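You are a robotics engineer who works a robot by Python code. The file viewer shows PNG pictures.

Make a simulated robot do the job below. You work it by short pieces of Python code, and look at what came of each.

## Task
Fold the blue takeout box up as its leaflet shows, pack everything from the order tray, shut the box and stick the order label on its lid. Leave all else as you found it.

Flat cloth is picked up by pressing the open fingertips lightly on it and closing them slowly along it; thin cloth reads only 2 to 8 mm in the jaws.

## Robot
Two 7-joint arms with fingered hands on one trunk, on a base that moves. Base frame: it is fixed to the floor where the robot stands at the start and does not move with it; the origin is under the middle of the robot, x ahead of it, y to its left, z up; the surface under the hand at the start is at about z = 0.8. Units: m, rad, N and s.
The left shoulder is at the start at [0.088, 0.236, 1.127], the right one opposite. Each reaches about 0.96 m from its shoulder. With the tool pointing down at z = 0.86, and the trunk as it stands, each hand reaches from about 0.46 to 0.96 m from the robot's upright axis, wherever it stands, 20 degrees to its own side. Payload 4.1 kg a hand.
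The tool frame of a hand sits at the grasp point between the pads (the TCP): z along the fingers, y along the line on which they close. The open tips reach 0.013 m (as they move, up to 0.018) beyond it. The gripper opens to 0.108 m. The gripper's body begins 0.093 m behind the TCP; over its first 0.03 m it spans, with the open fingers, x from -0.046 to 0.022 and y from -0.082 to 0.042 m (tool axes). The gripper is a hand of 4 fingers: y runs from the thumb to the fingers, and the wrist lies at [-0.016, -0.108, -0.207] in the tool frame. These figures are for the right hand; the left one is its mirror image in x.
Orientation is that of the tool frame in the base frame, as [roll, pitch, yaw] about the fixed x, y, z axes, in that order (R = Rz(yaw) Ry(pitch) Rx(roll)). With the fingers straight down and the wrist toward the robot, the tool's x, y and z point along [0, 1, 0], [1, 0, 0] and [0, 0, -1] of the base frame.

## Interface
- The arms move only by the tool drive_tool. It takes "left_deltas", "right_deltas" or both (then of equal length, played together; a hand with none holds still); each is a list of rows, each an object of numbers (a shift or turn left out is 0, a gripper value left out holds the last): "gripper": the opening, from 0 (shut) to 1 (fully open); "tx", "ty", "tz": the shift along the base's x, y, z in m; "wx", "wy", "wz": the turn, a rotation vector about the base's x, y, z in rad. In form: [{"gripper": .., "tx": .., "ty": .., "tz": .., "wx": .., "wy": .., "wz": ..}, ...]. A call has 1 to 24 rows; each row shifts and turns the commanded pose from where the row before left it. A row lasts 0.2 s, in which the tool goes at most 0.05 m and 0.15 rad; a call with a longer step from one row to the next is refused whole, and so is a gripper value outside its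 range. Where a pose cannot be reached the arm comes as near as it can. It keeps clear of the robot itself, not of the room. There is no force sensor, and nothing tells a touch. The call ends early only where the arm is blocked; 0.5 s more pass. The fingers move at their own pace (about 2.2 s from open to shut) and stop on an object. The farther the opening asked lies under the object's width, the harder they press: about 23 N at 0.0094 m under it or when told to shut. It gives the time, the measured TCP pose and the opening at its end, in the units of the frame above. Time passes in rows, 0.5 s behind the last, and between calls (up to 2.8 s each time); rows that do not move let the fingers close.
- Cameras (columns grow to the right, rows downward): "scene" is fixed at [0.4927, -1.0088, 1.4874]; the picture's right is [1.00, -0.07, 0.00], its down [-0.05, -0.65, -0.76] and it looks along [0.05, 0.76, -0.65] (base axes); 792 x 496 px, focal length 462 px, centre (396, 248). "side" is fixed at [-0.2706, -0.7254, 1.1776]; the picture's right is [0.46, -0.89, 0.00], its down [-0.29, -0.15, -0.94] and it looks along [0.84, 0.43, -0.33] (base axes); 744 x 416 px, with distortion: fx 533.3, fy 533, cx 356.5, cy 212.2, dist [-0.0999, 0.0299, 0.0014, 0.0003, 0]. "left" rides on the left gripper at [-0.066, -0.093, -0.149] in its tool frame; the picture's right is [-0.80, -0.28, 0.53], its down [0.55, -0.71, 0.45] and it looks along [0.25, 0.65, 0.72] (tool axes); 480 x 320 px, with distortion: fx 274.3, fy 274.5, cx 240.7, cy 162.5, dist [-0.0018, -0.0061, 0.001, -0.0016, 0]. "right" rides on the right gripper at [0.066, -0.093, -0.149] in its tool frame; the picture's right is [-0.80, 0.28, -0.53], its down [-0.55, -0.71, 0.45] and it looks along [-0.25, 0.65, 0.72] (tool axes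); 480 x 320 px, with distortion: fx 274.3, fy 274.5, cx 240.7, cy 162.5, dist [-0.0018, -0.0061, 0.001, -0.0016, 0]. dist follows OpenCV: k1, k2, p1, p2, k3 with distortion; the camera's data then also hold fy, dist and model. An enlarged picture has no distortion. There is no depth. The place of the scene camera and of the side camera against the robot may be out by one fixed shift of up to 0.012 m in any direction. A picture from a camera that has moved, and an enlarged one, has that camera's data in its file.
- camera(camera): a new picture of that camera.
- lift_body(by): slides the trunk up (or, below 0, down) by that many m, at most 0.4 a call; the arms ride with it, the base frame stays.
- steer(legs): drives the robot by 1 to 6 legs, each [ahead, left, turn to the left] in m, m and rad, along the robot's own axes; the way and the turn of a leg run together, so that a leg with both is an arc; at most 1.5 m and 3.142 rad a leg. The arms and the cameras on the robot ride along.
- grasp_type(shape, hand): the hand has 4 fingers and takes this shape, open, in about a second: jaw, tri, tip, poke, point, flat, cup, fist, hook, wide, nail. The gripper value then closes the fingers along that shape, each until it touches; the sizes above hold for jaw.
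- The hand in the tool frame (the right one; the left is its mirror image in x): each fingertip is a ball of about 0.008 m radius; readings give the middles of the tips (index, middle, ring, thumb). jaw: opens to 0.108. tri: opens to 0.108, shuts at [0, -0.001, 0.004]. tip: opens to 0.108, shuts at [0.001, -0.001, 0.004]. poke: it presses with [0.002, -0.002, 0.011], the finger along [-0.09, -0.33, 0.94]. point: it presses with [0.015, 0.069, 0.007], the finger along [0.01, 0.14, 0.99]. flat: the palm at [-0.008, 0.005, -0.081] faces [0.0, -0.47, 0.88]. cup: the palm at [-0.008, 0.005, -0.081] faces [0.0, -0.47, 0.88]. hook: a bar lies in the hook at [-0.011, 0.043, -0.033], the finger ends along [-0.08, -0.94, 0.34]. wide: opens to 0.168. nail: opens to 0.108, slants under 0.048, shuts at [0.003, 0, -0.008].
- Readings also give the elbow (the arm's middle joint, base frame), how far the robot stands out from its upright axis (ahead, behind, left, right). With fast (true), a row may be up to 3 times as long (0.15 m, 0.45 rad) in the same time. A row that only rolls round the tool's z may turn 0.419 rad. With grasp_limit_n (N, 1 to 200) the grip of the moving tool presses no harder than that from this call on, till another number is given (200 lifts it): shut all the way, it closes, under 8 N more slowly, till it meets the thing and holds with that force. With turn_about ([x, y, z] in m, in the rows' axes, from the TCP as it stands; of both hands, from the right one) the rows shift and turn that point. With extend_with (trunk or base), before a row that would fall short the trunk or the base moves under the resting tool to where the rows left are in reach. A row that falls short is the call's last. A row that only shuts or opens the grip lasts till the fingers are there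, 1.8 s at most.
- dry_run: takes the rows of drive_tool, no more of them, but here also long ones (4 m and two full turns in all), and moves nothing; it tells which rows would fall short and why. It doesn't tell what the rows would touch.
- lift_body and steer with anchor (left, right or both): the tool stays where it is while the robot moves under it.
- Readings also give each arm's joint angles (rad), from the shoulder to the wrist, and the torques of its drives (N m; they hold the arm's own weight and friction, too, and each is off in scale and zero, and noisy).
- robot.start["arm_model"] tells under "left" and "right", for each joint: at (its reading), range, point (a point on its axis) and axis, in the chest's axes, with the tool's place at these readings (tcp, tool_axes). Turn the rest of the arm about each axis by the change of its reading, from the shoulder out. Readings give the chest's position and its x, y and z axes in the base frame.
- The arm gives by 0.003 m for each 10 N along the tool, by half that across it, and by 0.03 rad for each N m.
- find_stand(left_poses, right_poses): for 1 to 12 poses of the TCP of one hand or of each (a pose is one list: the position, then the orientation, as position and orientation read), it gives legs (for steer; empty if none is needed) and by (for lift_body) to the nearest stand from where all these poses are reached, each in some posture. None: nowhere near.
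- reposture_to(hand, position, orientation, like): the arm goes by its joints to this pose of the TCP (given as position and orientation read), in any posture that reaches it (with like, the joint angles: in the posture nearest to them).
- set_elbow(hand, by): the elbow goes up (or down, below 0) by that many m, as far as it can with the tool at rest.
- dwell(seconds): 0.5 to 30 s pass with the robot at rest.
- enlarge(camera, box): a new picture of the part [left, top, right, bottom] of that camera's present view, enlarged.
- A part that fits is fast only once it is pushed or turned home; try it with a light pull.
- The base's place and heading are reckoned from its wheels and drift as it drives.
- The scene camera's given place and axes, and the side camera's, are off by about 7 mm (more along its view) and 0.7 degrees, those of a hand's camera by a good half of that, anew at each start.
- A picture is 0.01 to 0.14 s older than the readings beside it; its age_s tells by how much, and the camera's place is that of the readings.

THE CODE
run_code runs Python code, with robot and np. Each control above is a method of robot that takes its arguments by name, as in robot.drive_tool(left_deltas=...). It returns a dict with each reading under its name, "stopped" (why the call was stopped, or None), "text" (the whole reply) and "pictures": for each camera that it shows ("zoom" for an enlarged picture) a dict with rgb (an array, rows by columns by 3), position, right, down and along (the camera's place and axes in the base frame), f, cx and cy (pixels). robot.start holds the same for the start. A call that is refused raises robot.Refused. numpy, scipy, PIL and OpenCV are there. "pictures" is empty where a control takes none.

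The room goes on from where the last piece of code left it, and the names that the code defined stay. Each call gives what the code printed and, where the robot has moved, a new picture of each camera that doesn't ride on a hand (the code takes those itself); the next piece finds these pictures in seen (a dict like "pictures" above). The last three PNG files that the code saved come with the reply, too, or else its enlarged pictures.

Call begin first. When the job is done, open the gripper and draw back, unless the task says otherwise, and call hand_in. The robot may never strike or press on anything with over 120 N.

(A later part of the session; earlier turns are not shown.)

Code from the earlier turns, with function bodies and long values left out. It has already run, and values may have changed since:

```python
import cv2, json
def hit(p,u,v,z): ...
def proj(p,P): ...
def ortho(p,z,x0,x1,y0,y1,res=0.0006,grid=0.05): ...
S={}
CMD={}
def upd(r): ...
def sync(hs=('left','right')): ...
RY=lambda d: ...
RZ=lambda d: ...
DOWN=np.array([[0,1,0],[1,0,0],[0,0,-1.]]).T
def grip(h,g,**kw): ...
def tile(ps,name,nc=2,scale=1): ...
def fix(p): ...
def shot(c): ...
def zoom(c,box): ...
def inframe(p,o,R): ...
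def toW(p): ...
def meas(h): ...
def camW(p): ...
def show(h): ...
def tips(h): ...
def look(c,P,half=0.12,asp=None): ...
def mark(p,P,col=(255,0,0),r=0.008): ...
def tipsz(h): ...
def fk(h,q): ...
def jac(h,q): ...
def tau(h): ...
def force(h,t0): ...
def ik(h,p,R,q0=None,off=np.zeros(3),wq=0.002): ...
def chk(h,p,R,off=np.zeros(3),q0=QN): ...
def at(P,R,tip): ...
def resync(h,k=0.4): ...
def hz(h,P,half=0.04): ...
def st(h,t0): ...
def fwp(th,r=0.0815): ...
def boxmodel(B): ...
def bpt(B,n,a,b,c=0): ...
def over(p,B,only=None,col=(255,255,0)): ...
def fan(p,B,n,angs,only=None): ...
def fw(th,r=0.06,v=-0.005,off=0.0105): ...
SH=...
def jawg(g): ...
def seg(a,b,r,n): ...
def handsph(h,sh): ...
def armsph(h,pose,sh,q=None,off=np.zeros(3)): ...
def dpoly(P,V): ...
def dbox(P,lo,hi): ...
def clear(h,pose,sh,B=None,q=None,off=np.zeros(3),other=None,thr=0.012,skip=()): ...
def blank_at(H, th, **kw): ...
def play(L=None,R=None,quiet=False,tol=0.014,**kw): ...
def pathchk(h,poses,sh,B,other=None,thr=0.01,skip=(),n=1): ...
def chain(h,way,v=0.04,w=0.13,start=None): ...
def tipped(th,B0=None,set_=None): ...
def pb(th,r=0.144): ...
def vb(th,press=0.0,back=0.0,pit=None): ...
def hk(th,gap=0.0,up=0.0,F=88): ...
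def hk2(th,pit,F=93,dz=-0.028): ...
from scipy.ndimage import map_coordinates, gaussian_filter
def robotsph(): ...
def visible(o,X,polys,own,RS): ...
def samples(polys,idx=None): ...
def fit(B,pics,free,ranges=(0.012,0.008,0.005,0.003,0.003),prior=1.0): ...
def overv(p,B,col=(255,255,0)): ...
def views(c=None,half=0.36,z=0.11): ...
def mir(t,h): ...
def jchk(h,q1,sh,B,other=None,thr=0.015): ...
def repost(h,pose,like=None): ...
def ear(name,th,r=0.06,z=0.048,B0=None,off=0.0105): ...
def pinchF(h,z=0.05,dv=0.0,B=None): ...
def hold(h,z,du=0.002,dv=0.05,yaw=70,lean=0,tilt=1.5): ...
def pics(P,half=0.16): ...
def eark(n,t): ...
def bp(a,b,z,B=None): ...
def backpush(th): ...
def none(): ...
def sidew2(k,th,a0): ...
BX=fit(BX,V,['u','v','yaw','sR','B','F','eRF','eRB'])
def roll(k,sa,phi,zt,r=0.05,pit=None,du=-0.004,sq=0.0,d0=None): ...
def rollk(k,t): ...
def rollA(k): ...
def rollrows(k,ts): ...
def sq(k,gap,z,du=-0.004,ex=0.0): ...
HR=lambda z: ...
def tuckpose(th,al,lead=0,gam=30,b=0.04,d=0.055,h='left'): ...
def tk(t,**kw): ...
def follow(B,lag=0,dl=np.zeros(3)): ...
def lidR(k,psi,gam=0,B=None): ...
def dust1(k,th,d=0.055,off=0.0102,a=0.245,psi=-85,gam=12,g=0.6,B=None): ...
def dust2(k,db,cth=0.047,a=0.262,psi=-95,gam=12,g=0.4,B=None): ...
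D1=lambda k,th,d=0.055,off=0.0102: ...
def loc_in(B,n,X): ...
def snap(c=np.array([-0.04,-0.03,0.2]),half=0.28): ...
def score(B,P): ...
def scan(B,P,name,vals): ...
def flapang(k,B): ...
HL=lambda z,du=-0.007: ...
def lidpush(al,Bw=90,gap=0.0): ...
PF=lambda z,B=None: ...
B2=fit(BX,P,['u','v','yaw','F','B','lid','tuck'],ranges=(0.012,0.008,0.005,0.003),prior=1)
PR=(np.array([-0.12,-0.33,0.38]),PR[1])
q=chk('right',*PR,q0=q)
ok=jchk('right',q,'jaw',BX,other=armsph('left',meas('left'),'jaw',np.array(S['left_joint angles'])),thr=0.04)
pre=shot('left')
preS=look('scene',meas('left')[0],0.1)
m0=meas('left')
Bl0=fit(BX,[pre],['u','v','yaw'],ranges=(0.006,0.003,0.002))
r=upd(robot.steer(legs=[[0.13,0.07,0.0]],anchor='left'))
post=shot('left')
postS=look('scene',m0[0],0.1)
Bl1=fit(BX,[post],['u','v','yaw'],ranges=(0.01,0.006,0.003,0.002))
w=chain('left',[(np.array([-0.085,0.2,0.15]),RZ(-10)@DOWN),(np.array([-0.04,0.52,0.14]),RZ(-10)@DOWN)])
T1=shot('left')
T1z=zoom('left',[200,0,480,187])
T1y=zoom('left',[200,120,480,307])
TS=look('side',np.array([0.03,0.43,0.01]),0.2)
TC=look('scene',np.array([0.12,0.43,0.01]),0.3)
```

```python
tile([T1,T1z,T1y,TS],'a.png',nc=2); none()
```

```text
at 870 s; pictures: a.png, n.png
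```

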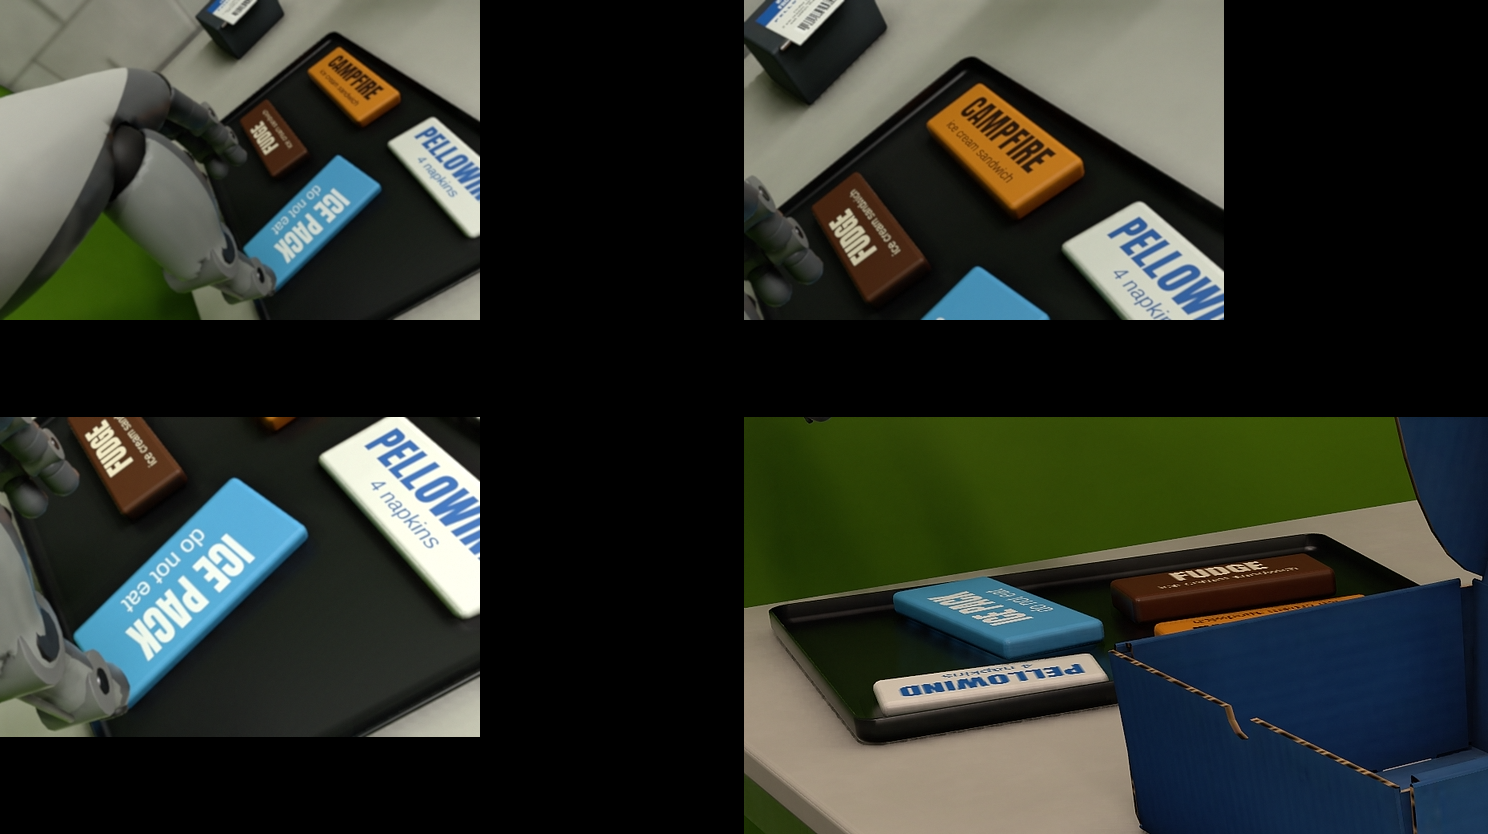

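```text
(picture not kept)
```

```python
w=chain('left',[(np.array([0.0,0.50,0.15]),RZ(-55)@DOWN)]); pathchk('left',w,'jaw',BX,thr=0.02); play(L=w)
T2=shot('left')
def orth(p,z): return ortho(p,z,-0.16,0.23,0.27,0.62,res=0.0005)
tile([orth(T1,0.022),orth(T2,0.022)],'a.png'); tile([T2],'b.png',nc=1,scale=2); none()
```

```text
6 e 0.000 m 0.60 [ 0.19  1.36 -0.53  1.91  1.66 -0.78 -0.67] []
left p [-0.0012  0.5016  0.1516] err [-1.2  1.6  1.6] aerr [-0.  -0.1 -0.1] gap 0.0764 q [ 0.24  1.43 -0.62  1.93  1.71 -0.7  -0.69] elb [-0.362  0.672  0.493]
at 872 s; pictures: scene, side, a.png, b.png, n.png
```

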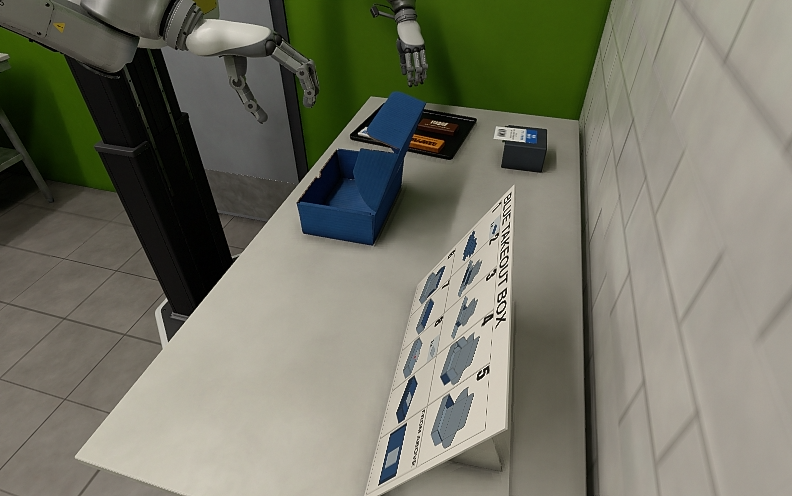

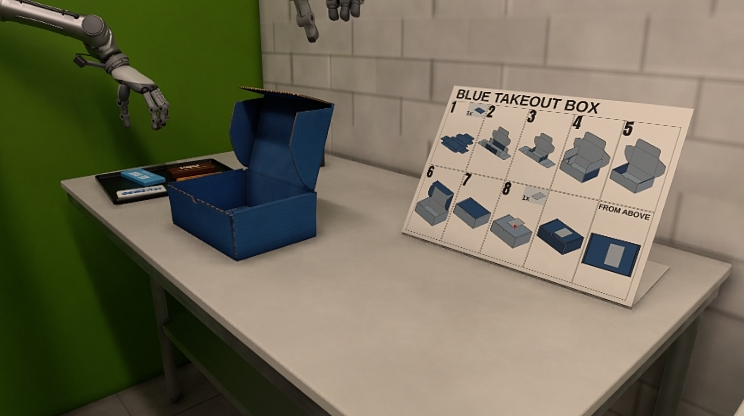

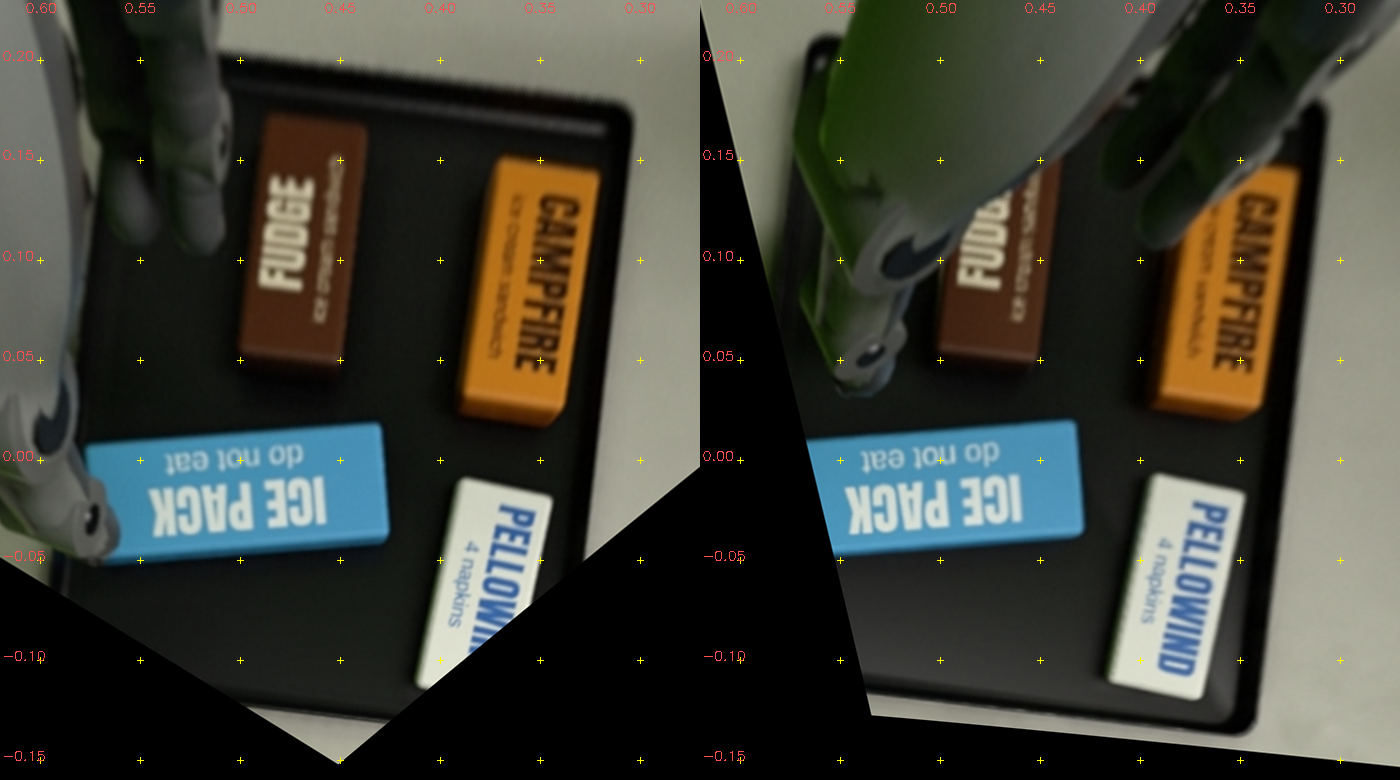

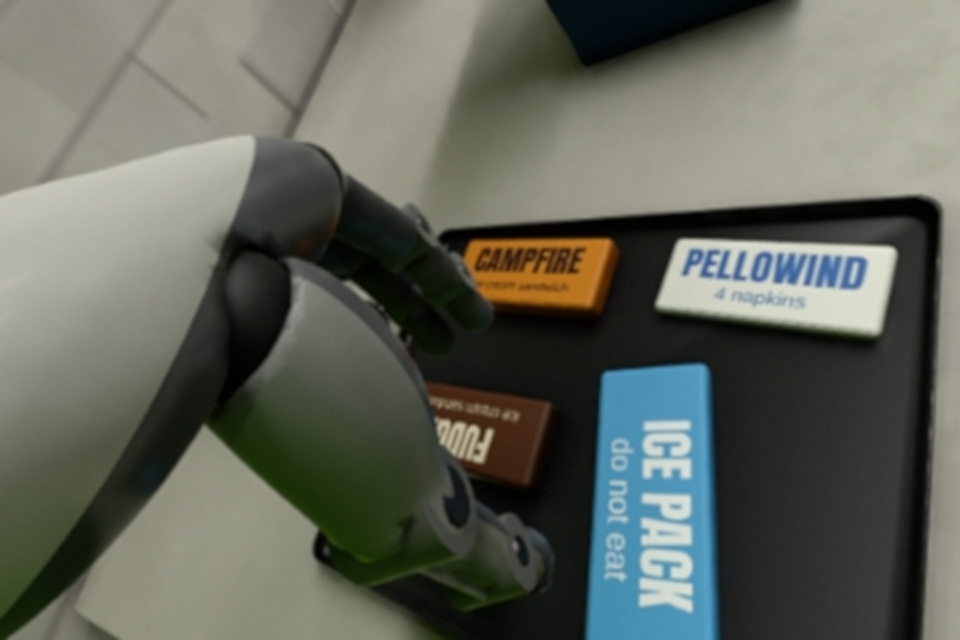

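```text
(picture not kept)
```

```python
def patch(p,c,yaw,L,Wd,z,res=0.0007):
    a=np.arange(-L/2,L/2,res); b=np.arange(-Wd/2,Wd/2,res); A,Bb=np.meshgrid(a,b,indexing='ij'); R=RZ(yaw)
    X=np.stack([A.ravel(),Bb.ravel(),0*A.ravel()],1)@R.T+np.array([c[0],c[1],z])
    uv=proj(p,X).astype(np.float32); return cv2.remap(np.asarray(p['rgb']).astype(np.float32),uv[:,0].reshape(A.shape),uv[:,1].reshape(A.shape),cv2.INTER_LINEAR)
IT={'ice':((-0.018,0.50),93.5,0.10,0.045),'nap':((-0.055,0.378),-11,0.07,0.035),'fud':((0.105,0.468),-6,0.08,0.04),'cam':((0.085,0.355),-9,0.09,0.04)}
def ncc(a,b):
    a=gaussian_filter(a.mean(2),2);b=gaussian_filter(b.mean(2),2); a=a-a.mean(); b=b-b.mean(); return (a*b).sum()/np.sqrt((a*a).sum()*(b*b).sum()+1e-9)
zs=np.arange(0.004,0.04,0.001)
for n,(c_,yw,L,Wd) in IT.items():
    for nm,o in (('side',TS),('T2',T2),('scene',TC)):
        s=[ncc(patch(T1,c_,yw,L,Wd,z),patch(o,c_,yw,L,Wd,z)) for z in zs]; print(n,nm,zs[int(np.argmax(s))].round(3),round(max(s),2))
```

```text
ice side 0.018 0.75
ice T2 0.014 0.99
ice scene 0.017 0.06
nap side 0.013 0.66
nap T2 0.007 0.9
nap scene 0.036 0.52
fud side 0.022 0.78
fud T2 0.021 0.87
fud scene 0.022 0.8
cam side 0.023 0.65
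cam T2 0.018 0.98
cam scene 0.023 0.64
at 872 s; pictures: none, as the robot has not moved
```

```python
ZT={'ice':0.0175,'nap':0.0125,'fud':0.022,'cam':0.0225}
def segtop(p,n,z,c,res=0.0005):
    x0,x1,y0,y1=c[0]-0.1,c[0]+0.1,c[1]-0.1,c[1]+0.1
    im=ortho(p,z,x0,x1,y0,y1,res=res,grid=0).astype(float); r,g_,b=im[...,0],im[...,1],im[...,2]
    m={'ice':(b>150)&(g_>120),'nap':(g_>170)|((b>130)&(b>r+30)&(g_<130)),'fud':(r>62)&(r>g_+15)|(g_>150),'cam':(r>140)&(r>b+60)}[n]
    m=cv2.morphologyEx(m.astype(np.uint8),cv2.MORPH_CLOSE,np.ones((13,13),np.uint8))
    k,lab=cv2.connectedComponents(m); l=np.bincount(lab[170:230,170:230].ravel(),minlength=k)[1:].argmax()+1
    pts=np.argwhere(lab==l); U=np.c_[x1-pts[:,0]*res,y1-pts[:,1]*res]
    (cx,cy),(a,b_),an=cv2.minAreaRect((U*1000).astype(np.float32))
    if a<b_: a,b_,an=b_,a,an+90
    an=(an+90)%180-90
    return np.array([cx,cy])/1000,a/1000,b_/1000,an
for n,(c_,yw,L,Wd) in IT.items():
    for nm,p in (('T1',T1),('T2',T2)):
        r_=segtop(p,n,ZT[n]-0.001,c_); print(n,nm,r_[0].round(4),'L %.4f W %.4f yaw %.1f'%r_[1:])
```

```text
ice T1 [-0.013  0.501] L 0.1480 W 0.0565 yaw -85.5
ice T2 [-0.0121  0.4965] L 0.1363 W 0.0568 yaw -85.5
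nap T1 [-0.0626  0.3735] L 0.1093 W 0.0476 yaw -12.2
nap T2 [-0.0621  0.3749] L 0.1091 W 0.0471 yaw -12.3
fud T1 [0.1102 0.4675] L 0.1171 W 0.0486 yaw -6.8
fud T2 [0.1032 0.4695] L 0.1010 W 0.0474 yaw -7.1
cam T1 [0.0877 0.354 ] L 0.1197 W 0.0496 yaw -8.8
cam T2 [0.0885 0.3555] L 0.1194 W 0.0490 yaw -8.7
at 872 s; pictures: none, as the robot has not moved
```

```python
ITM={'ice':((-0.013,0.501),94.5,0.15,0.058,0.0175),'nap':((-0.0623,0.374),-12.2,0.11,0.047,0.0125),'fud':((0.110,0.468),-7,0.12,0.05,0.022),'cam':((0.088,0.355),-8.8,0.12,0.05,0.0225)}
def gp(c,yaw,z,along=0.0,across=0.0,dy=0):
    R=RZ(yaw-90+dy)@DOWN; Ri=RZ(yaw)
    return (np.array([c[0],c[1],z])+Ri@np.array([along,across,0])-R@np.array([0.005,0,0]),R)
grip('left',0.62); tipsz('left')
n='fud'; c_,yw=ITM[n][:2]
w=chain('left',[gp(c_,yw,0.09,-0.008),gp(c_,yw,0.055,-0.008)],v=0.03); pathchk('left',w,'jaw',BX,thr=0.01); play(L=w); tipsz('left')
q=np.array([1.02,0.67,-1.65,1.93,0.96,-0.55,0.04])
for b0 in (-0.05,0.035):
  for dy in (0,8):
    for z in (0.13,0.07,0.02):
        ps=gp(bp(0.004,b0,0),BX['yaw'],z,-0.008,0,dy); q,e,m=ik('left',*ps,q); print(b0,dy,z,'m %.2f'%m,clear('left',ps,'jaw',BX,q,thr=0.012,skip=('base','table','eLF','eLB','eRF','eRB')))
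p=shot('left'); p=mark(p,[np.r_[c_,0.022]+RZ(yw)@np.array([a*0.06,b*0.025,0]) for a in(-1,1) for b in(-1,1)],r=0.002)
tile([p,look('scene',np.r_[c_,0.03],0.12)],'a.png',scale=1.2); none()
```

```text
left p [-0.0009  0.5016  0.1514] err [-0.9  1.6  1.4] aerr [ 0.  -0.1  0. ] gap 0.0653 q [ 0.24  1.43 -0.62  1.93  1.7  -0.7  -0.68] elb [-0.362  0.669  0.49 ]
jaw 0.0653 [[-0.009, 0.041, 0.004], [0.0098, 0.0411, 0.0048], [0.0274, 0.0415, 0.0016], [0.0035, -0.0398, 0.0034]]
7 e 0.000 m 0.65 [ 0.68  0.89 -0.76  1.11  1.81 -1.35 -1.64] ['f0-tray 7', 'f1-tray 7', 'th-tray 9']
left p [0.0989 0.472  0.0553] err [1.8 2.4 0.3] aerr [-0.1  0.3 -0.1] gap 0.0671 q [ 0.67  0.89 -0.74  1.11  1.8  -1.37 -1.64] elb [-0.196  0.557  0.383]
jaw 0.0671 [[-0.009, 0.041, 0.004], [0.0098, 0.0411, 0.0048], [0.0274, 0.0415, 0.0016], [0.0039, -0.0411, 0.0023]]
-0.05 0 0.13 m 0.64 []
-0.05 0 0.07 m 0.77 ['wrist-tuck 8', 'f0-sR 1', 'f1-sR -1', 'f2-sR 1', 'f0-tR -5', 'f1-tR -7', 'f2-tR -5', 'f0-iR -5', 'f1-iR -7', 'f2-iR -5']
-0.05 0 0.02 m 0.80 ['f0-sR 1', 'f1-sR -1', 'f2-sR 0', 'f0-tR 11', 'f1-tR 9', 'f2-tR 9', 'f0-iR -6', 'f1-iR -8', 'f2-iR -6']
-0.05 8 0.13 m 0.62 ['f2-dR 5']
-0.05 8 0.07 m 0.74 ['f0-sR 0', 'f1-sR 0', 'f2-sR 5', 'f0-tR -6', 'f1-tR -6', 'f2-tR -1', 'f0-iR -6', 'f1-iR -6', 'f2-iR -1']
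-0.05 8 0.02 m 0.80 ['f0-sR 0', 'f1-sR 0', 'f2-sR 4', 'f0-tR 10', 'f1-tR 10', 'f2-tR 11', 'f0-iR -7', 'f1-iR -6', 'f2-iR -3']
0.035 0 0.13 m 0.52 []
0.035 0 0.07 m 0.64 ['th-tL 11', 'th-iL 11', 'wrist-dL 4']
0.035 0 0.02 m 0.76 ['th-iL 10', 'wrist-dL -8', 'fore-dL 11']
0.035 8 0.13 m 0.49 []
0.035 8 0.07 m 0.61 ['th-tL 11', 'th-iL 11']
0.035 8 0.02 m 0.74 ['th-iL 10', 'wrist-dL 2']
at 875 s; pictures: scene, side, a.png, n.png
```

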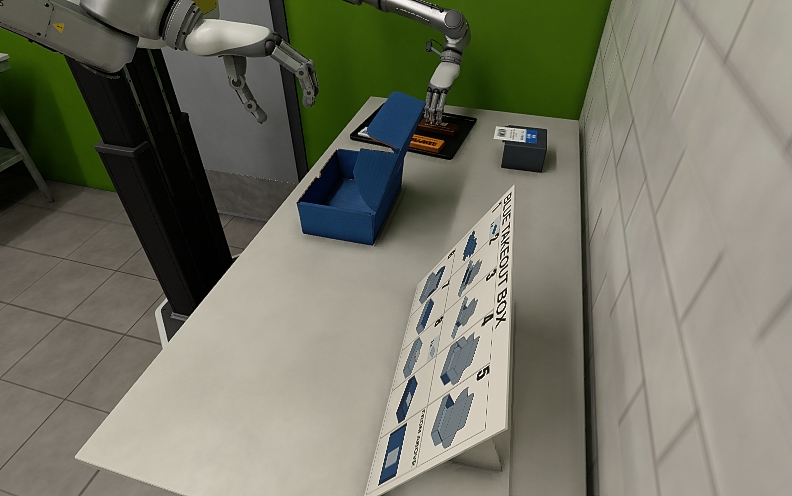

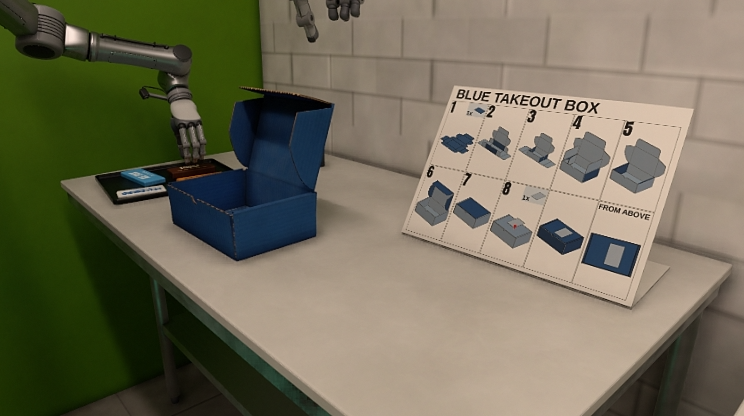

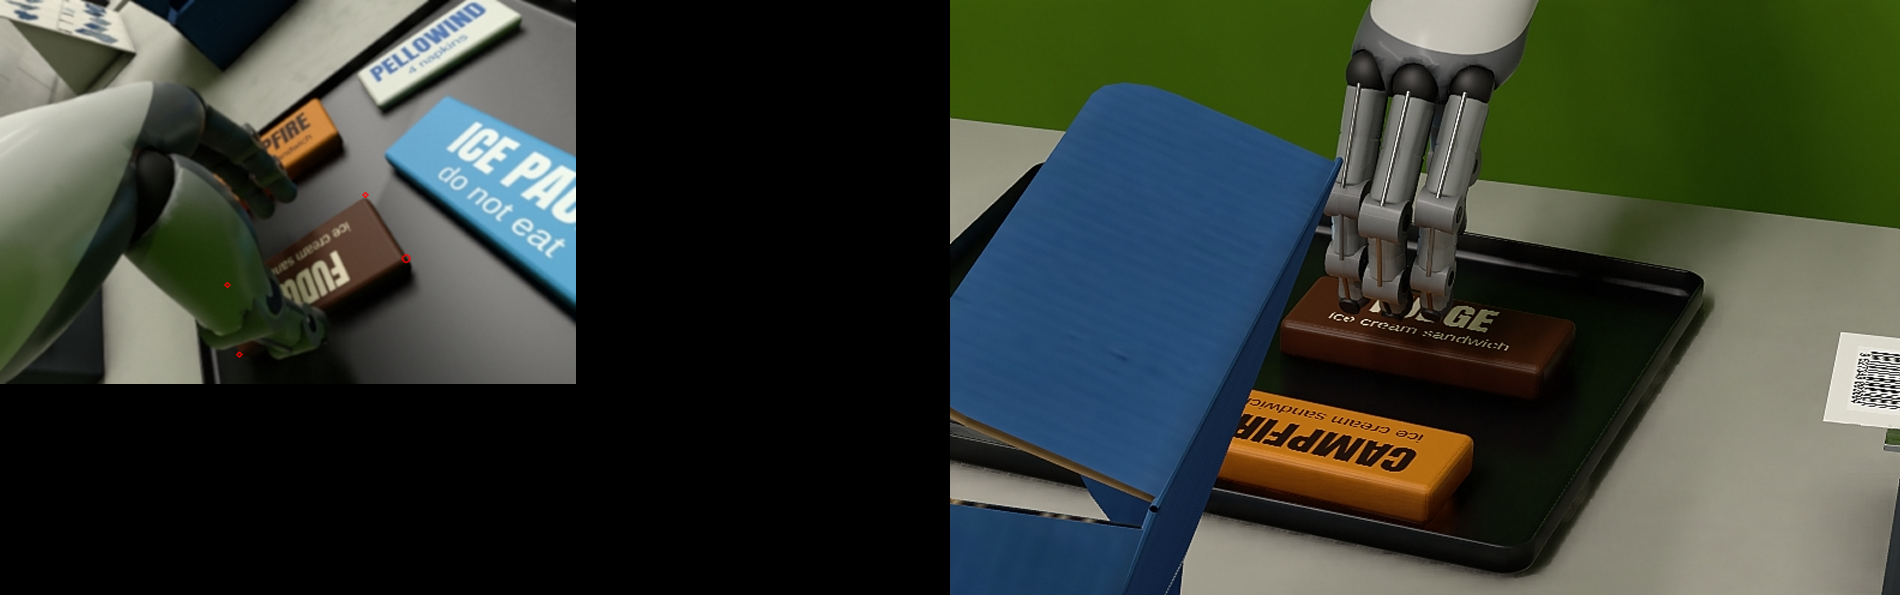

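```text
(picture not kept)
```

```python
play(L=chain('left',[gp(c_,yw,0.0185,-0.008,-0.001)],v=0.008))
grip('left',0.0,grasp_limit_n=8); play(L=[CMD['left']]*2); tipsz('left')
play(L=chain('left',[gp(c_,yw,0.06,-0.008,-0.001)],v=0.008))
tile([shot('left'),look('scene',np.r_[c_,0.05],0.12)],'a.png',scale=1.2); none()
```

```text
left p [0.0968 0.4684 0.0186] err [-0.2 -0.2  0.1] aerr [-0.2  0.3 -0.1] gap 0.0671 q [ 0.68  0.83 -0.77  0.99  1.8  -1.34 -1.72] elb [-0.186  0.54   0.368]
left p [0.0968 0.4687 0.0185] err [-0.2  0.1 -0. ] aerr [-0.2  0.3 -0.1] gap 0.0477 q [ 0.68  0.83 -0.77  1.    1.8  -1.34 -1.72] elb [-0.186  0.54   0.368]
left p [0.0968 0.4684 0.0183] err [-0.2 -0.2 -0.2] aerr [-0.2  0.3 -0.1] gap 0.0471 q [ 0.68  0.83 -0.77  1.    1.8  -1.34 -1.72] elb [-0.186  0.54   0.368]
jaw 0.0471 [[-0.009, 0.0296, 0.0039], [0.0089, 0.0303, 0.004], [0.0269, 0.0304, -0.0002], [0.0022, -0.0337, 0.0029]]
left p [0.0976 0.4707 0.0599] err [ 0.6  2.1 -0.1] aerr [-0.1  0.3 -0.1] gap 0.0469 q [ 0.67  0.91 -0.74  1.14  1.81 -1.36 -1.62] elb [-0.199  0.562  0.388]
at 880 s; pictures: scene, side, a.png, n.png
```

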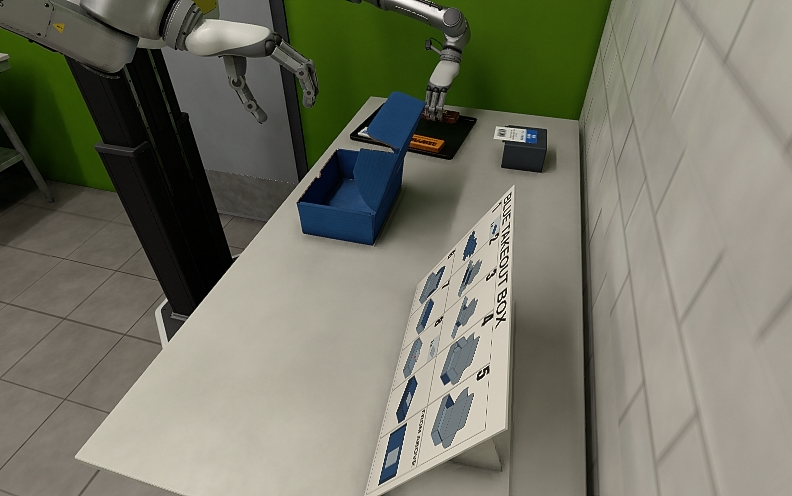

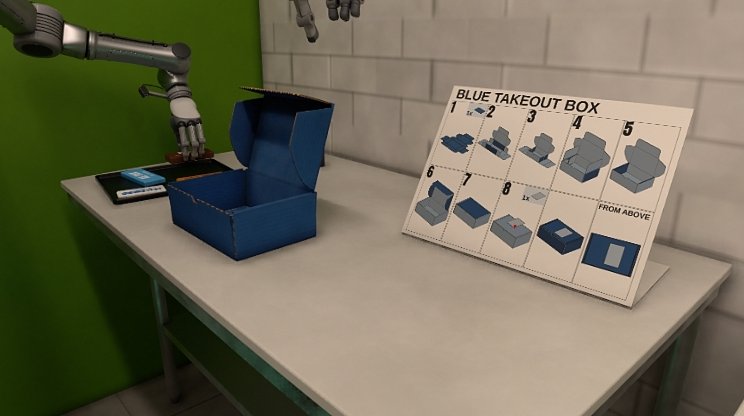

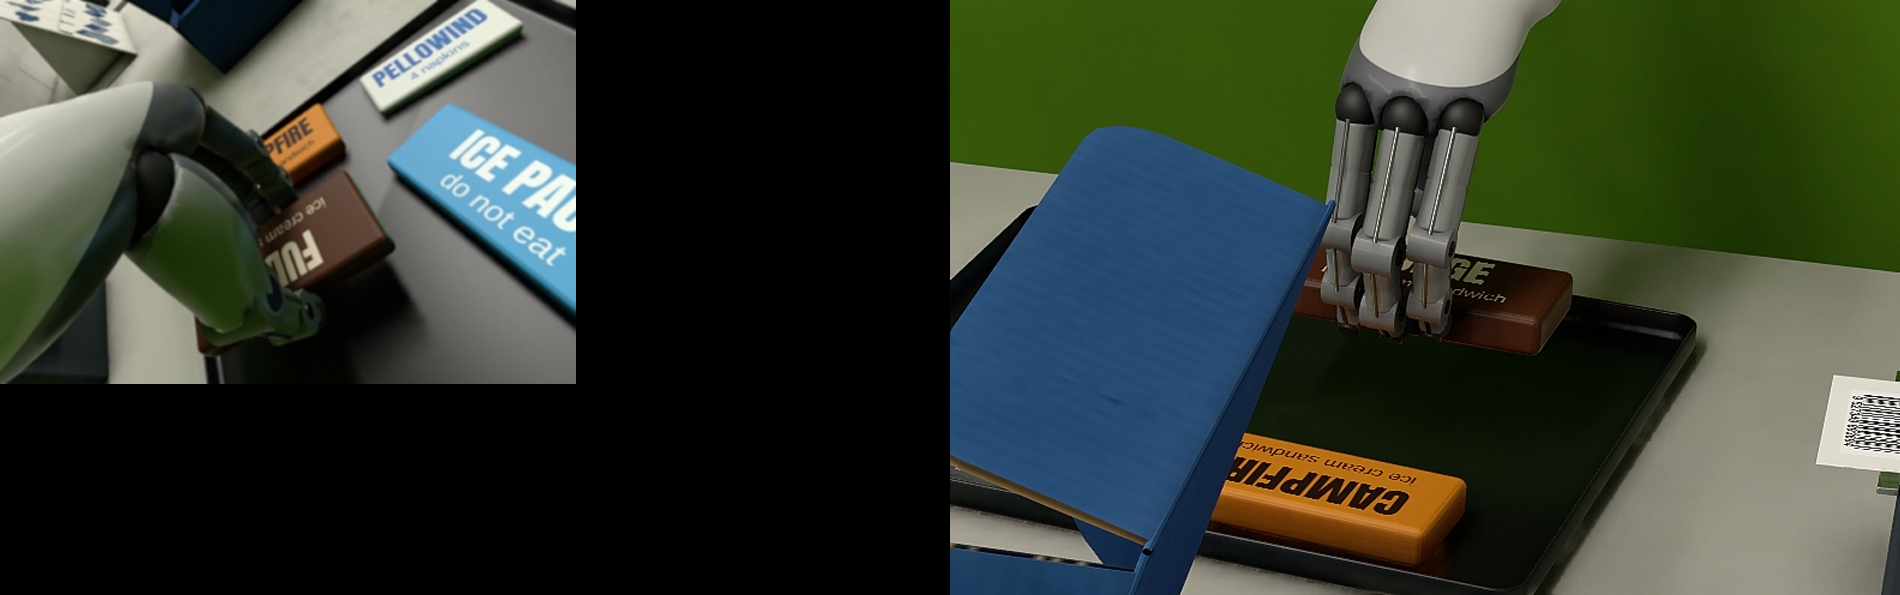

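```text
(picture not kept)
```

```python
def itemchk(poses,loc,dims,B,thr=0.008):
    L,Wd,H=dims; g=np.array([[a,b,c_] for a in np.linspace(-L/2,L/2,9) for b in np.linspace(-Wd/2,Wd/2,4) for c_ in(-H/2,H/2)])
    pl=boxmodel(B)[0]
    for i,ps in enumerate(poses):
        X=(g@loc[1].T+loc[0])@ps[1].T+ps[0]; o=[(k,round(dpoly(X,V).min()*1000-1.5)) for k,V in pl.items() if k!='base' and dpoly(X,V).min()-0.0015<thr]
        if o: print('item',i,o)
def inhand(n,pose):
    c_,yw,L,Wd,zt=ITM[n]; return (pose[1].T@(np.r_[c_,(zt+0.003)/2]-pose[0]),pose[1].T@RZ(yw)),(L,Wd,zt-0.003)
SH['jawh']=[list(t) for t in jawg(0.58)]
try: handsph('left','jawh'); sh='jawh'
except Exception as e: print(e); sh='jaw'
loc,dims=inhand('fud',gp(c_,yw,0.0185,-0.008,-0.001))
dst=lambda z,a=0.005,b=-0.046,dy=3:gp(bp(a,b,0),BX['yaw']+dy,z,-0.008,0)
w=chain('left',[gp(c_,yw,0.11,-0.008),dst(0.125,-0.04,0.27),dst(0.125,-0.04),dst(0.118)],v=0.025)
w2=chain('left',[dst(0.03)],v=0.012,start=dst(0.118))
pathchk('left',w+w2,sh,BX,thr=0.008,skip=('base','table','eLF','eLB','eRF','eRB')); itemchk(w+w2,loc,dims,BX)
```

```text
33 e 0.000 m 0.70 [ 0.63  0.3  -1.09  1.7   0.86 -1.04 -0.28] ['f0-tR 7', 'f1-tR 5', 'f0-iR 7', 'f1-iR 5']
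34 e 0.000 m 0.69 [ 0.62  0.29 -1.1   1.68  0.86 -1.02 -0.3 ] ['f0-tR 7', 'f1-tR 5', 'f2-tR 7', 'f0-iR 6', 'f1-iR 4', 'f2-iR 7']
35 e 0.000 m 0.69 [ 0.61  0.29 -1.11  1.65  0.85 -1.   -0.31] ['f0-iR 6', 'f1-iR 4', 'f2-iR 7']
at 880 s; pictures: none, as the robot has not moved
```

```python
dst=lambda z,a=0.005,b=-0.040,dy=3:gp(bp(a,b,0),BX['yaw']+dy,z,-0.008,0)
w=chain('left',[gp(c_,yw,0.11,-0.008),dst(0.125,-0.04,0.27),dst(0.125,-0.04),dst(0.118)],v=0.025)
play(L=w)
play(L=chain('left',[dst(0.07)],v=0.012))
tile(pics(bp(0,-0.02,0.08),0.18),'a.png'); none()
```

```text
left p [-0.0047 -0.0296  0.1186] err [0.9 1.1 0.6] aerr [-0.1 -0.  -0.2] gap 0.0471 q [ 0.7   0.38 -1.08  1.87  0.9  -1.12 -0.16] elb [-0.156  0.384  0.29 ]
left p [-0.0065 -0.0274  0.0702] err [-1.   3.4  0.2] aerr [-0.1  0.1 -0.2] gap 0.0458 q [ 0.66  0.35 -1.12  1.78  0.88 -1.04 -0.22] elb [-0.172  0.379  0.276]
at 889 s; pictures: scene, side, a.png, n.png
```

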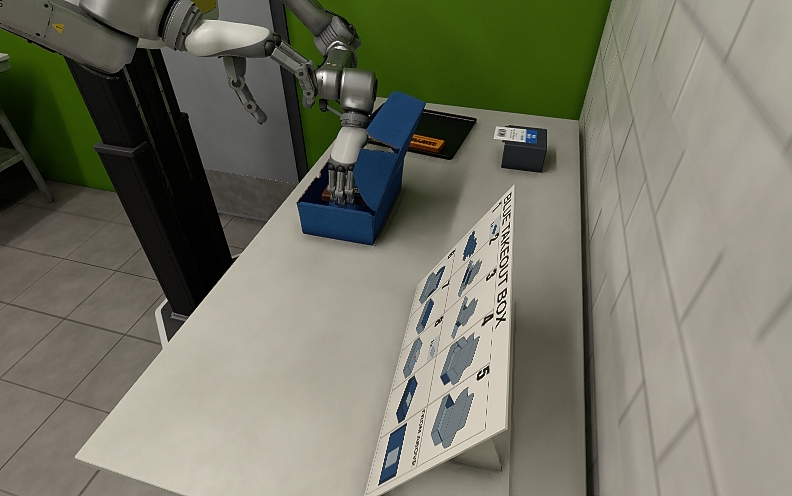

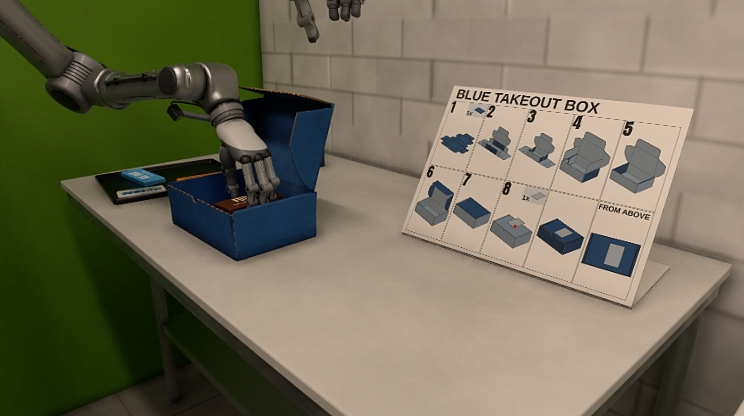

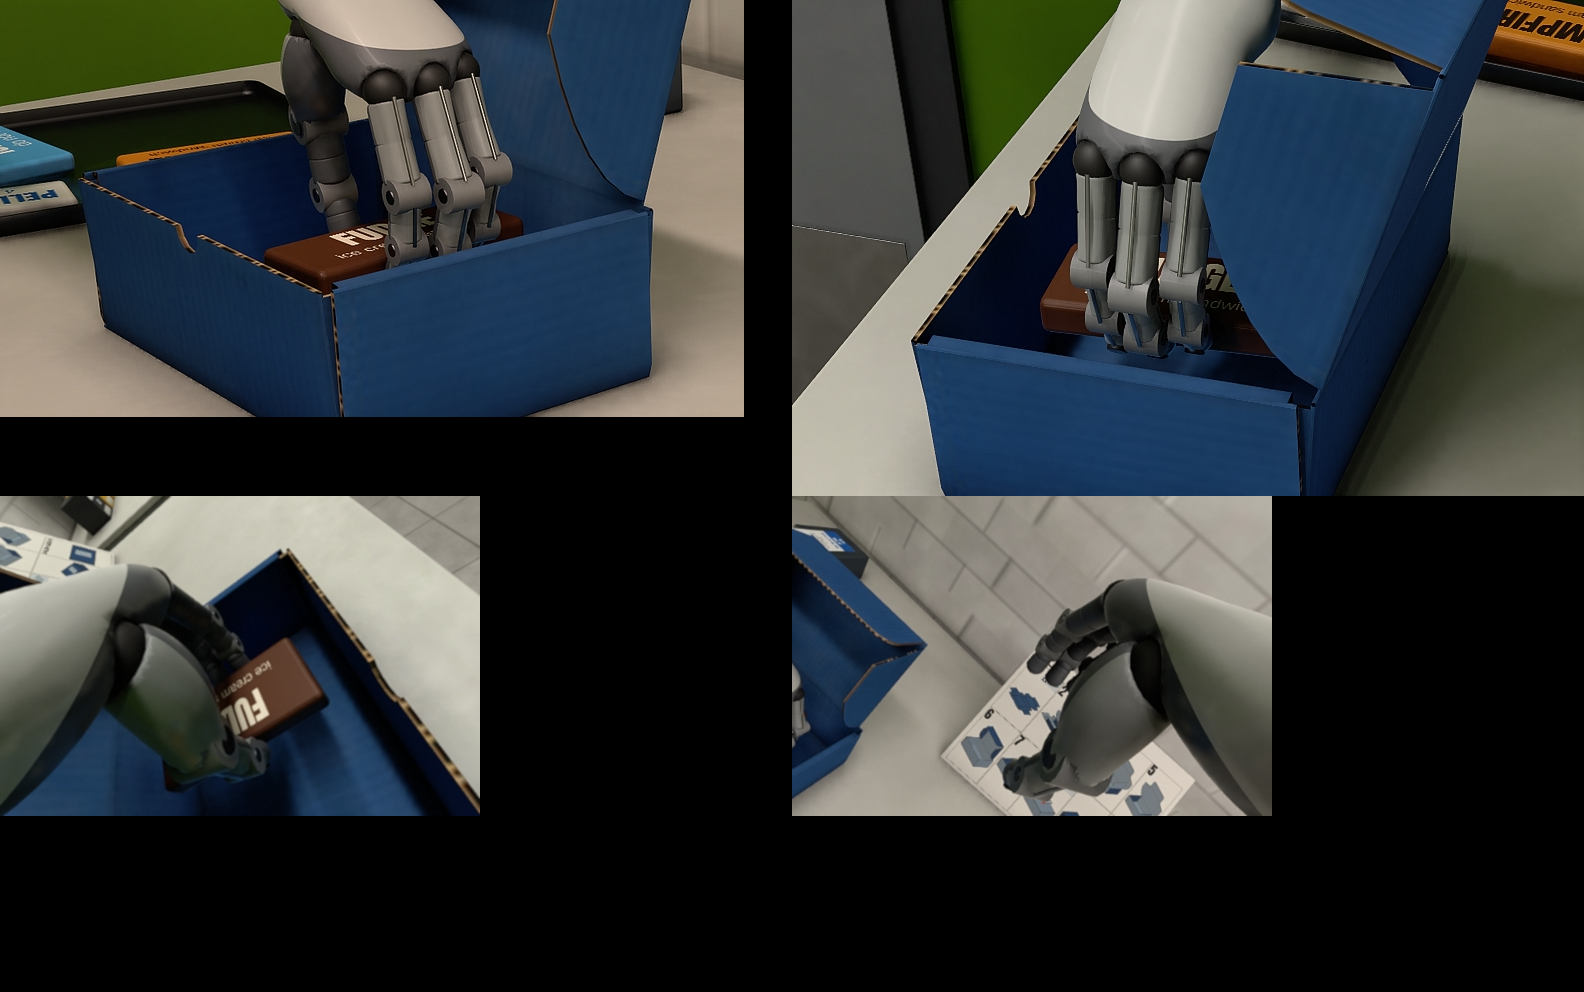

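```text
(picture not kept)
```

```python
play(L=chain('left',[dst(0.03,b=-0.044)],v=0.01)+chain('left',[dst(0.018,b=-0.044)],v=0.004,start=dst(0.03,b=-0.044)))
grip('left',0.56)
play(L=chain('left',[dst(0.05,b=-0.043)],v=0.01)+chain('left',[dst(0.115,b=-0.04),dst(0.125,-0.04,0.0)],v=0.02,start=dst(0.05,b=-0.043)))
p=shot('left')
w=chain('left',[dst(0.125,-0.04,0.27),gp((0.0,0.40),-8.8,0.10)],v=0.035); play(L=w)
T3=shot('left'); a=hz('left',np.array([0.05,0.33,0.012]),0.04); b=hz('left',np.array([-0.06,0.345,0.01]),0.045)
tile([p,T3,a,b],'a.png',scale=1.5); none()
```

```text
left p [-0.0056 -0.0332  0.0185] err [-0.2  1.5  0.5] aerr [-0.1  0.1 -0.2] gap 0.0465 q [ 0.63  0.31 -1.15  1.64  0.87 -0.94 -0.3 ] elb [-0.18   0.369  0.264]
left p [-0.0056 -0.0331  0.0188] err [-0.1  1.7  0.8] aerr [-0.1 -0.  -0.2] gap 0.0592 q [ 0.63  0.31 -1.15  1.64  0.87 -0.94 -0.3 ] elb [-0.18   0.369  0.264]
left p [-0.0514  0.0082  0.126 ] err [-0.1 -0.1  1. ] aerr [-0.1 -0.  -0.2] gap 0.0594 q [ 0.61  0.47 -1.08  2.07  0.84 -1.17 -0.1 ] elb [-0.188  0.425  0.279]
left p [-0.0035  0.4013  0.0981] err [ 1.4  0.6 -1.9] aerr [-0.1  0.1  0.1] gap 0.0593 q [ 0.5   1.15 -0.79  1.78  1.8  -1.13 -1.3 ] elb [-0.277  0.626  0.419]
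at 899 s; pictures: scene, side, a.png, n.png
```

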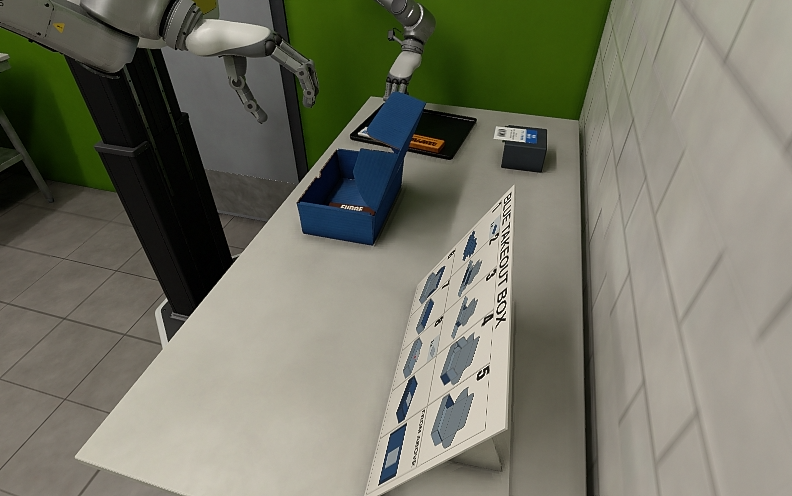

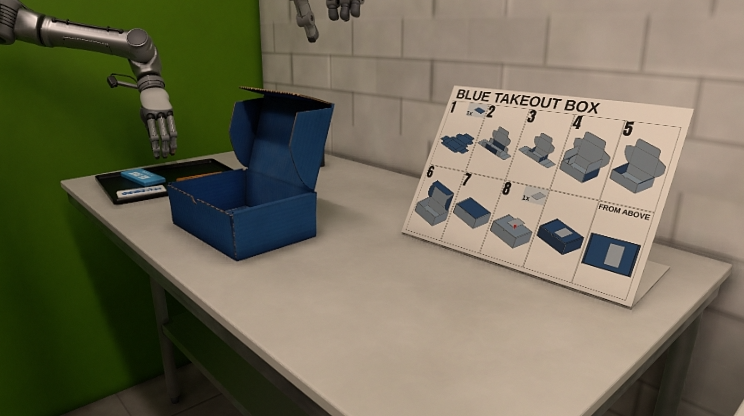

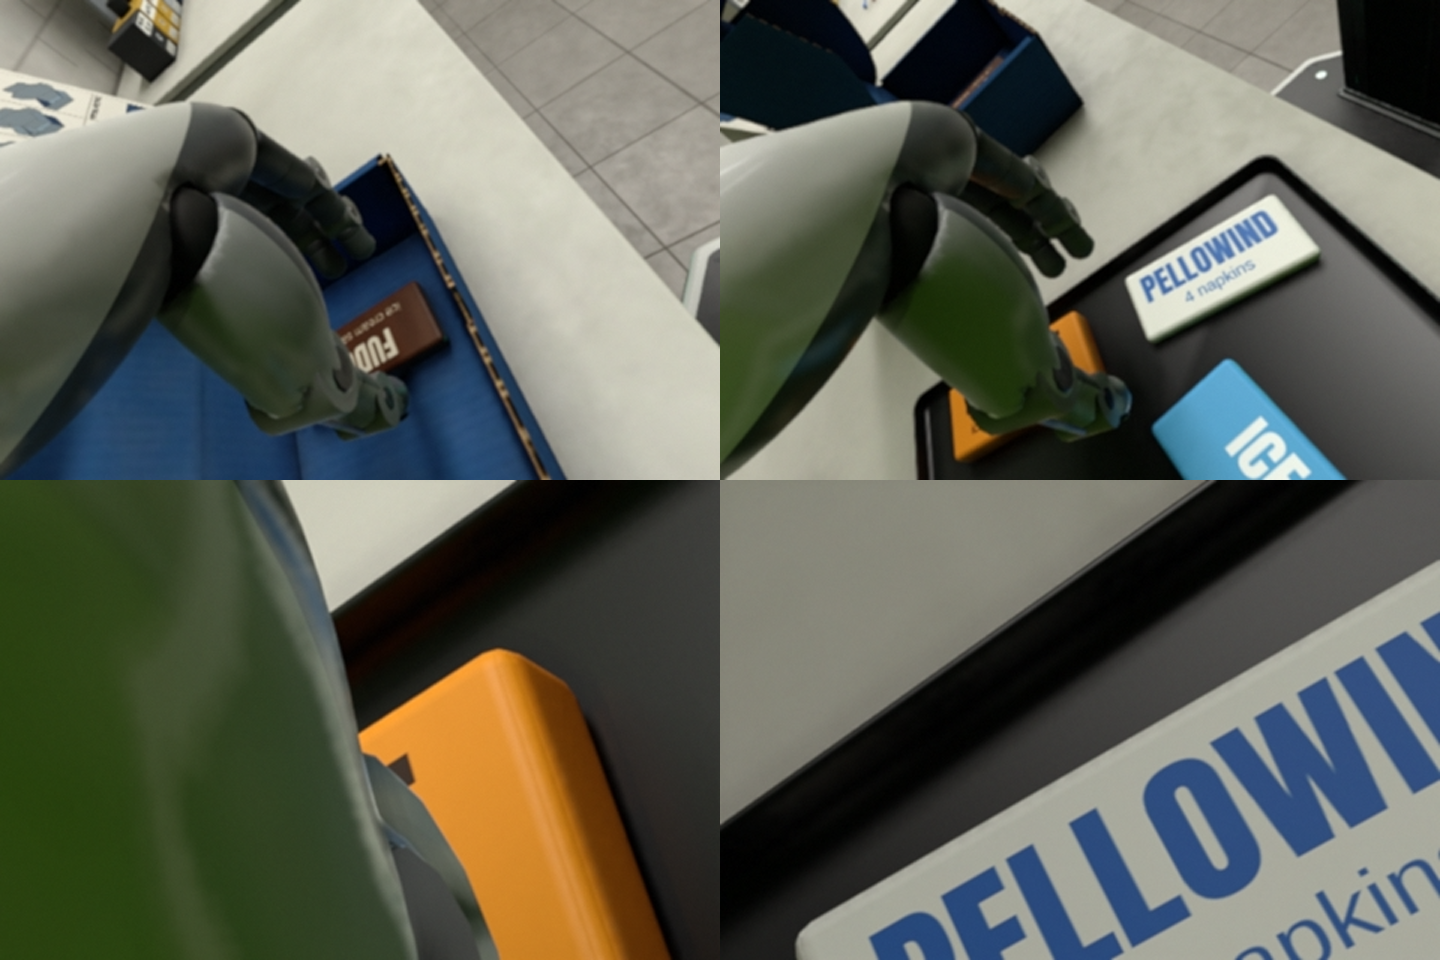

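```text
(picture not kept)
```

```python
for z in (0.012,0.0145):
    print(z,[hit(b,*uv,z).round(4) for uv in ((0,232),(333,0))],[hit(a,*uv,z).round(4) for uv in ((220,87),(347,0))])
print('floor edge',[hit(b,*uv,0.003).round(4) for uv in ((0,305),(420,0))])
print('nap edge',[hit(b,*uv,0.012).round(4) for uv in ((60,295),(480,55))],'cam corner',hit(a,332,113,0.021),hit(a,240,170,0.021))
sc=look('scene',np.array([0.14,0.31,0.01]),0.07); sd=look('side',np.array([-0.1,0.34,0.01]),0.07)
def edge(u): return np.interp(u,[-0.1,0.05],[0.336,0.317])
tile([mark(sc,[[u,0.323-0.115*u,z] for u in (0.12,0.16) for z in (0,0.0145)],r=0.0007),mark(sd,[[u,0.323-0.115*u,z] for u in (-0.1,-0.05) for z in (0,0.0145)],r=0.0007)],'a.png'); none()
```

```text
0.012 [array([-0.0151,  0.3206,  0.012 ]), array([-0.0934,  0.3309,  0.012 ])] [array([0.0473, 0.3123, 0.012 ]), array([0.0165, 0.3166, 0.012 ])]
0.0145 [array([-0.0155,  0.3227,  0.0145]), array([-0.0929,  0.3328,  0.0145])] [array([0.0463, 0.3144, 0.0145]), array([0.0158, 0.3187, 0.0145])]
floor edge [array([-0.005 ,  0.3279,  0.003 ]), array([-0.1058,  0.3376,  0.003 ])]
nap edge [array([-0.0175,  0.3422,  0.012 ]), array([-0.1028,  0.3612,  0.012 ])] cam corner [0.0268 0.3412 0.021 ] [0.0471 0.3376 0.021 ]
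at 899 s; pictures: a.png, n.png
```

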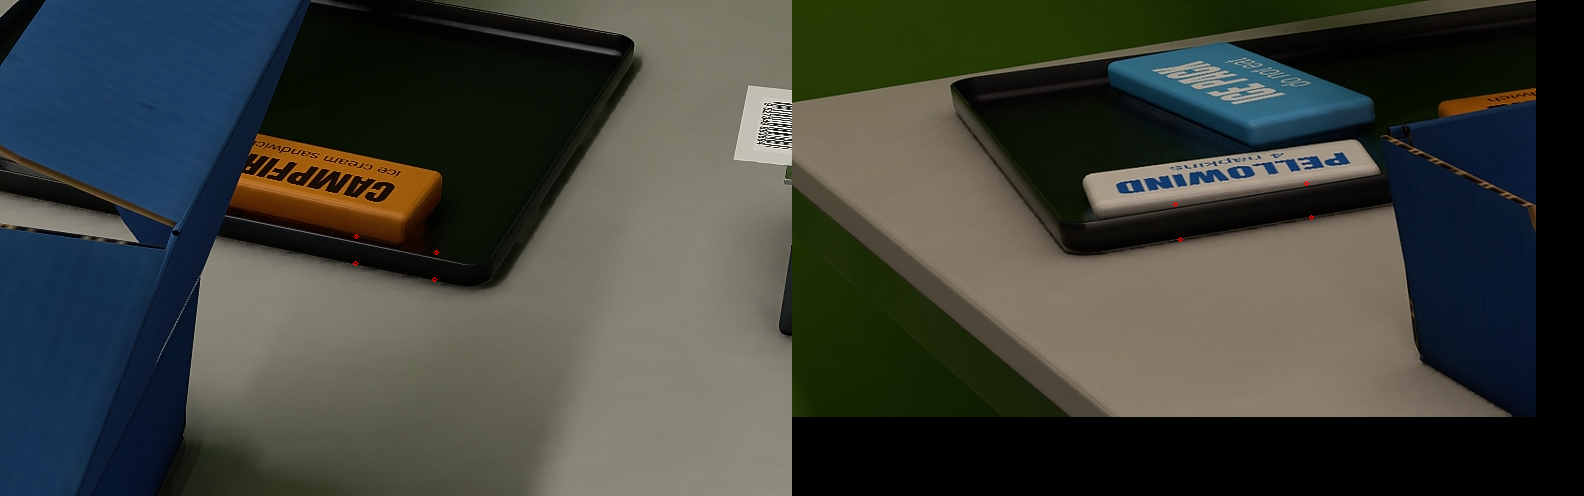

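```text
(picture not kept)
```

```python
def gp(c,yaw,z,along=0.0,across=0.0,dy=0,lean=0):
    R=RZ(yaw)@RY(-lean)@RZ(-90+dy)@DOWN; Ri=RZ(yaw)
    return (np.array([c[0],c[1],z])+Ri@np.array([along,across,0])-R@np.array([0.005,0,0]),R)
n='cam'; c_,yw=ITM[n][:2]
G=lambda z,ac=0.002:gp(c_,yw,z,-0.011,ac,0,3)
play(L=chain('left',[G(0.07)],v=0.025)+chain('left',[G(0.04)],v=0.01,start=G(0.07)))
print([ (RZ(-yw)@(np.array(t)-np.r_[c_,0])).round(4) for t in tips('left')])
p=shot('left'); M=[np.r_[c_,0.0215]+RZ(yw)@np.array([a*0.059,b*0.024,0]) for a in(-1,1) for b in(-1,1)]
tile([mark(hz('left',np.r_[c_,0.022]+[-0.04,0,0],0.05),M,r=0.001),mark(look('scene',np.r_[c_,0.03],0.07),M+list(tips('left')),r=0.001)],'a.png',scale=1.2); none()
dst=lambda z,a=0.006,b=0.038,dy=7:gp(bp(a,b,0),BX['yaw']+dy,z,-0.011,0,0,3)
pathchk('left',[dst(0.118),dst(0.07),dst(0.019)],sh,BX,thr=0.012,skip=('base','table','eLF','eLB','eRF','eRB'))
```

```text
left p [0.0725 0.362  0.0395] err [-0.   2.5 -0.2] aerr [0.1 0.4 0. ] gap 0.0593 q [ 0.6   0.9  -0.84  1.48  1.71 -1.13 -1.4 ] elb [-0.218  0.565  0.369]
[array([-0.0253, -0.0323,  0.0355]), array([-0.0069, -0.0337,  0.0349]), array([ 0.0107, -0.0336,  0.0406]), array([-0.0131,  0.0426,  0.0377])]
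2 e 0.000 m 0.74 [ 0.39  0.35 -0.91  1.78  0.75 -1.09 -0.46] ['wrist-dL 10']
at 901 s; pictures: scene, side, a.png, n.png
```

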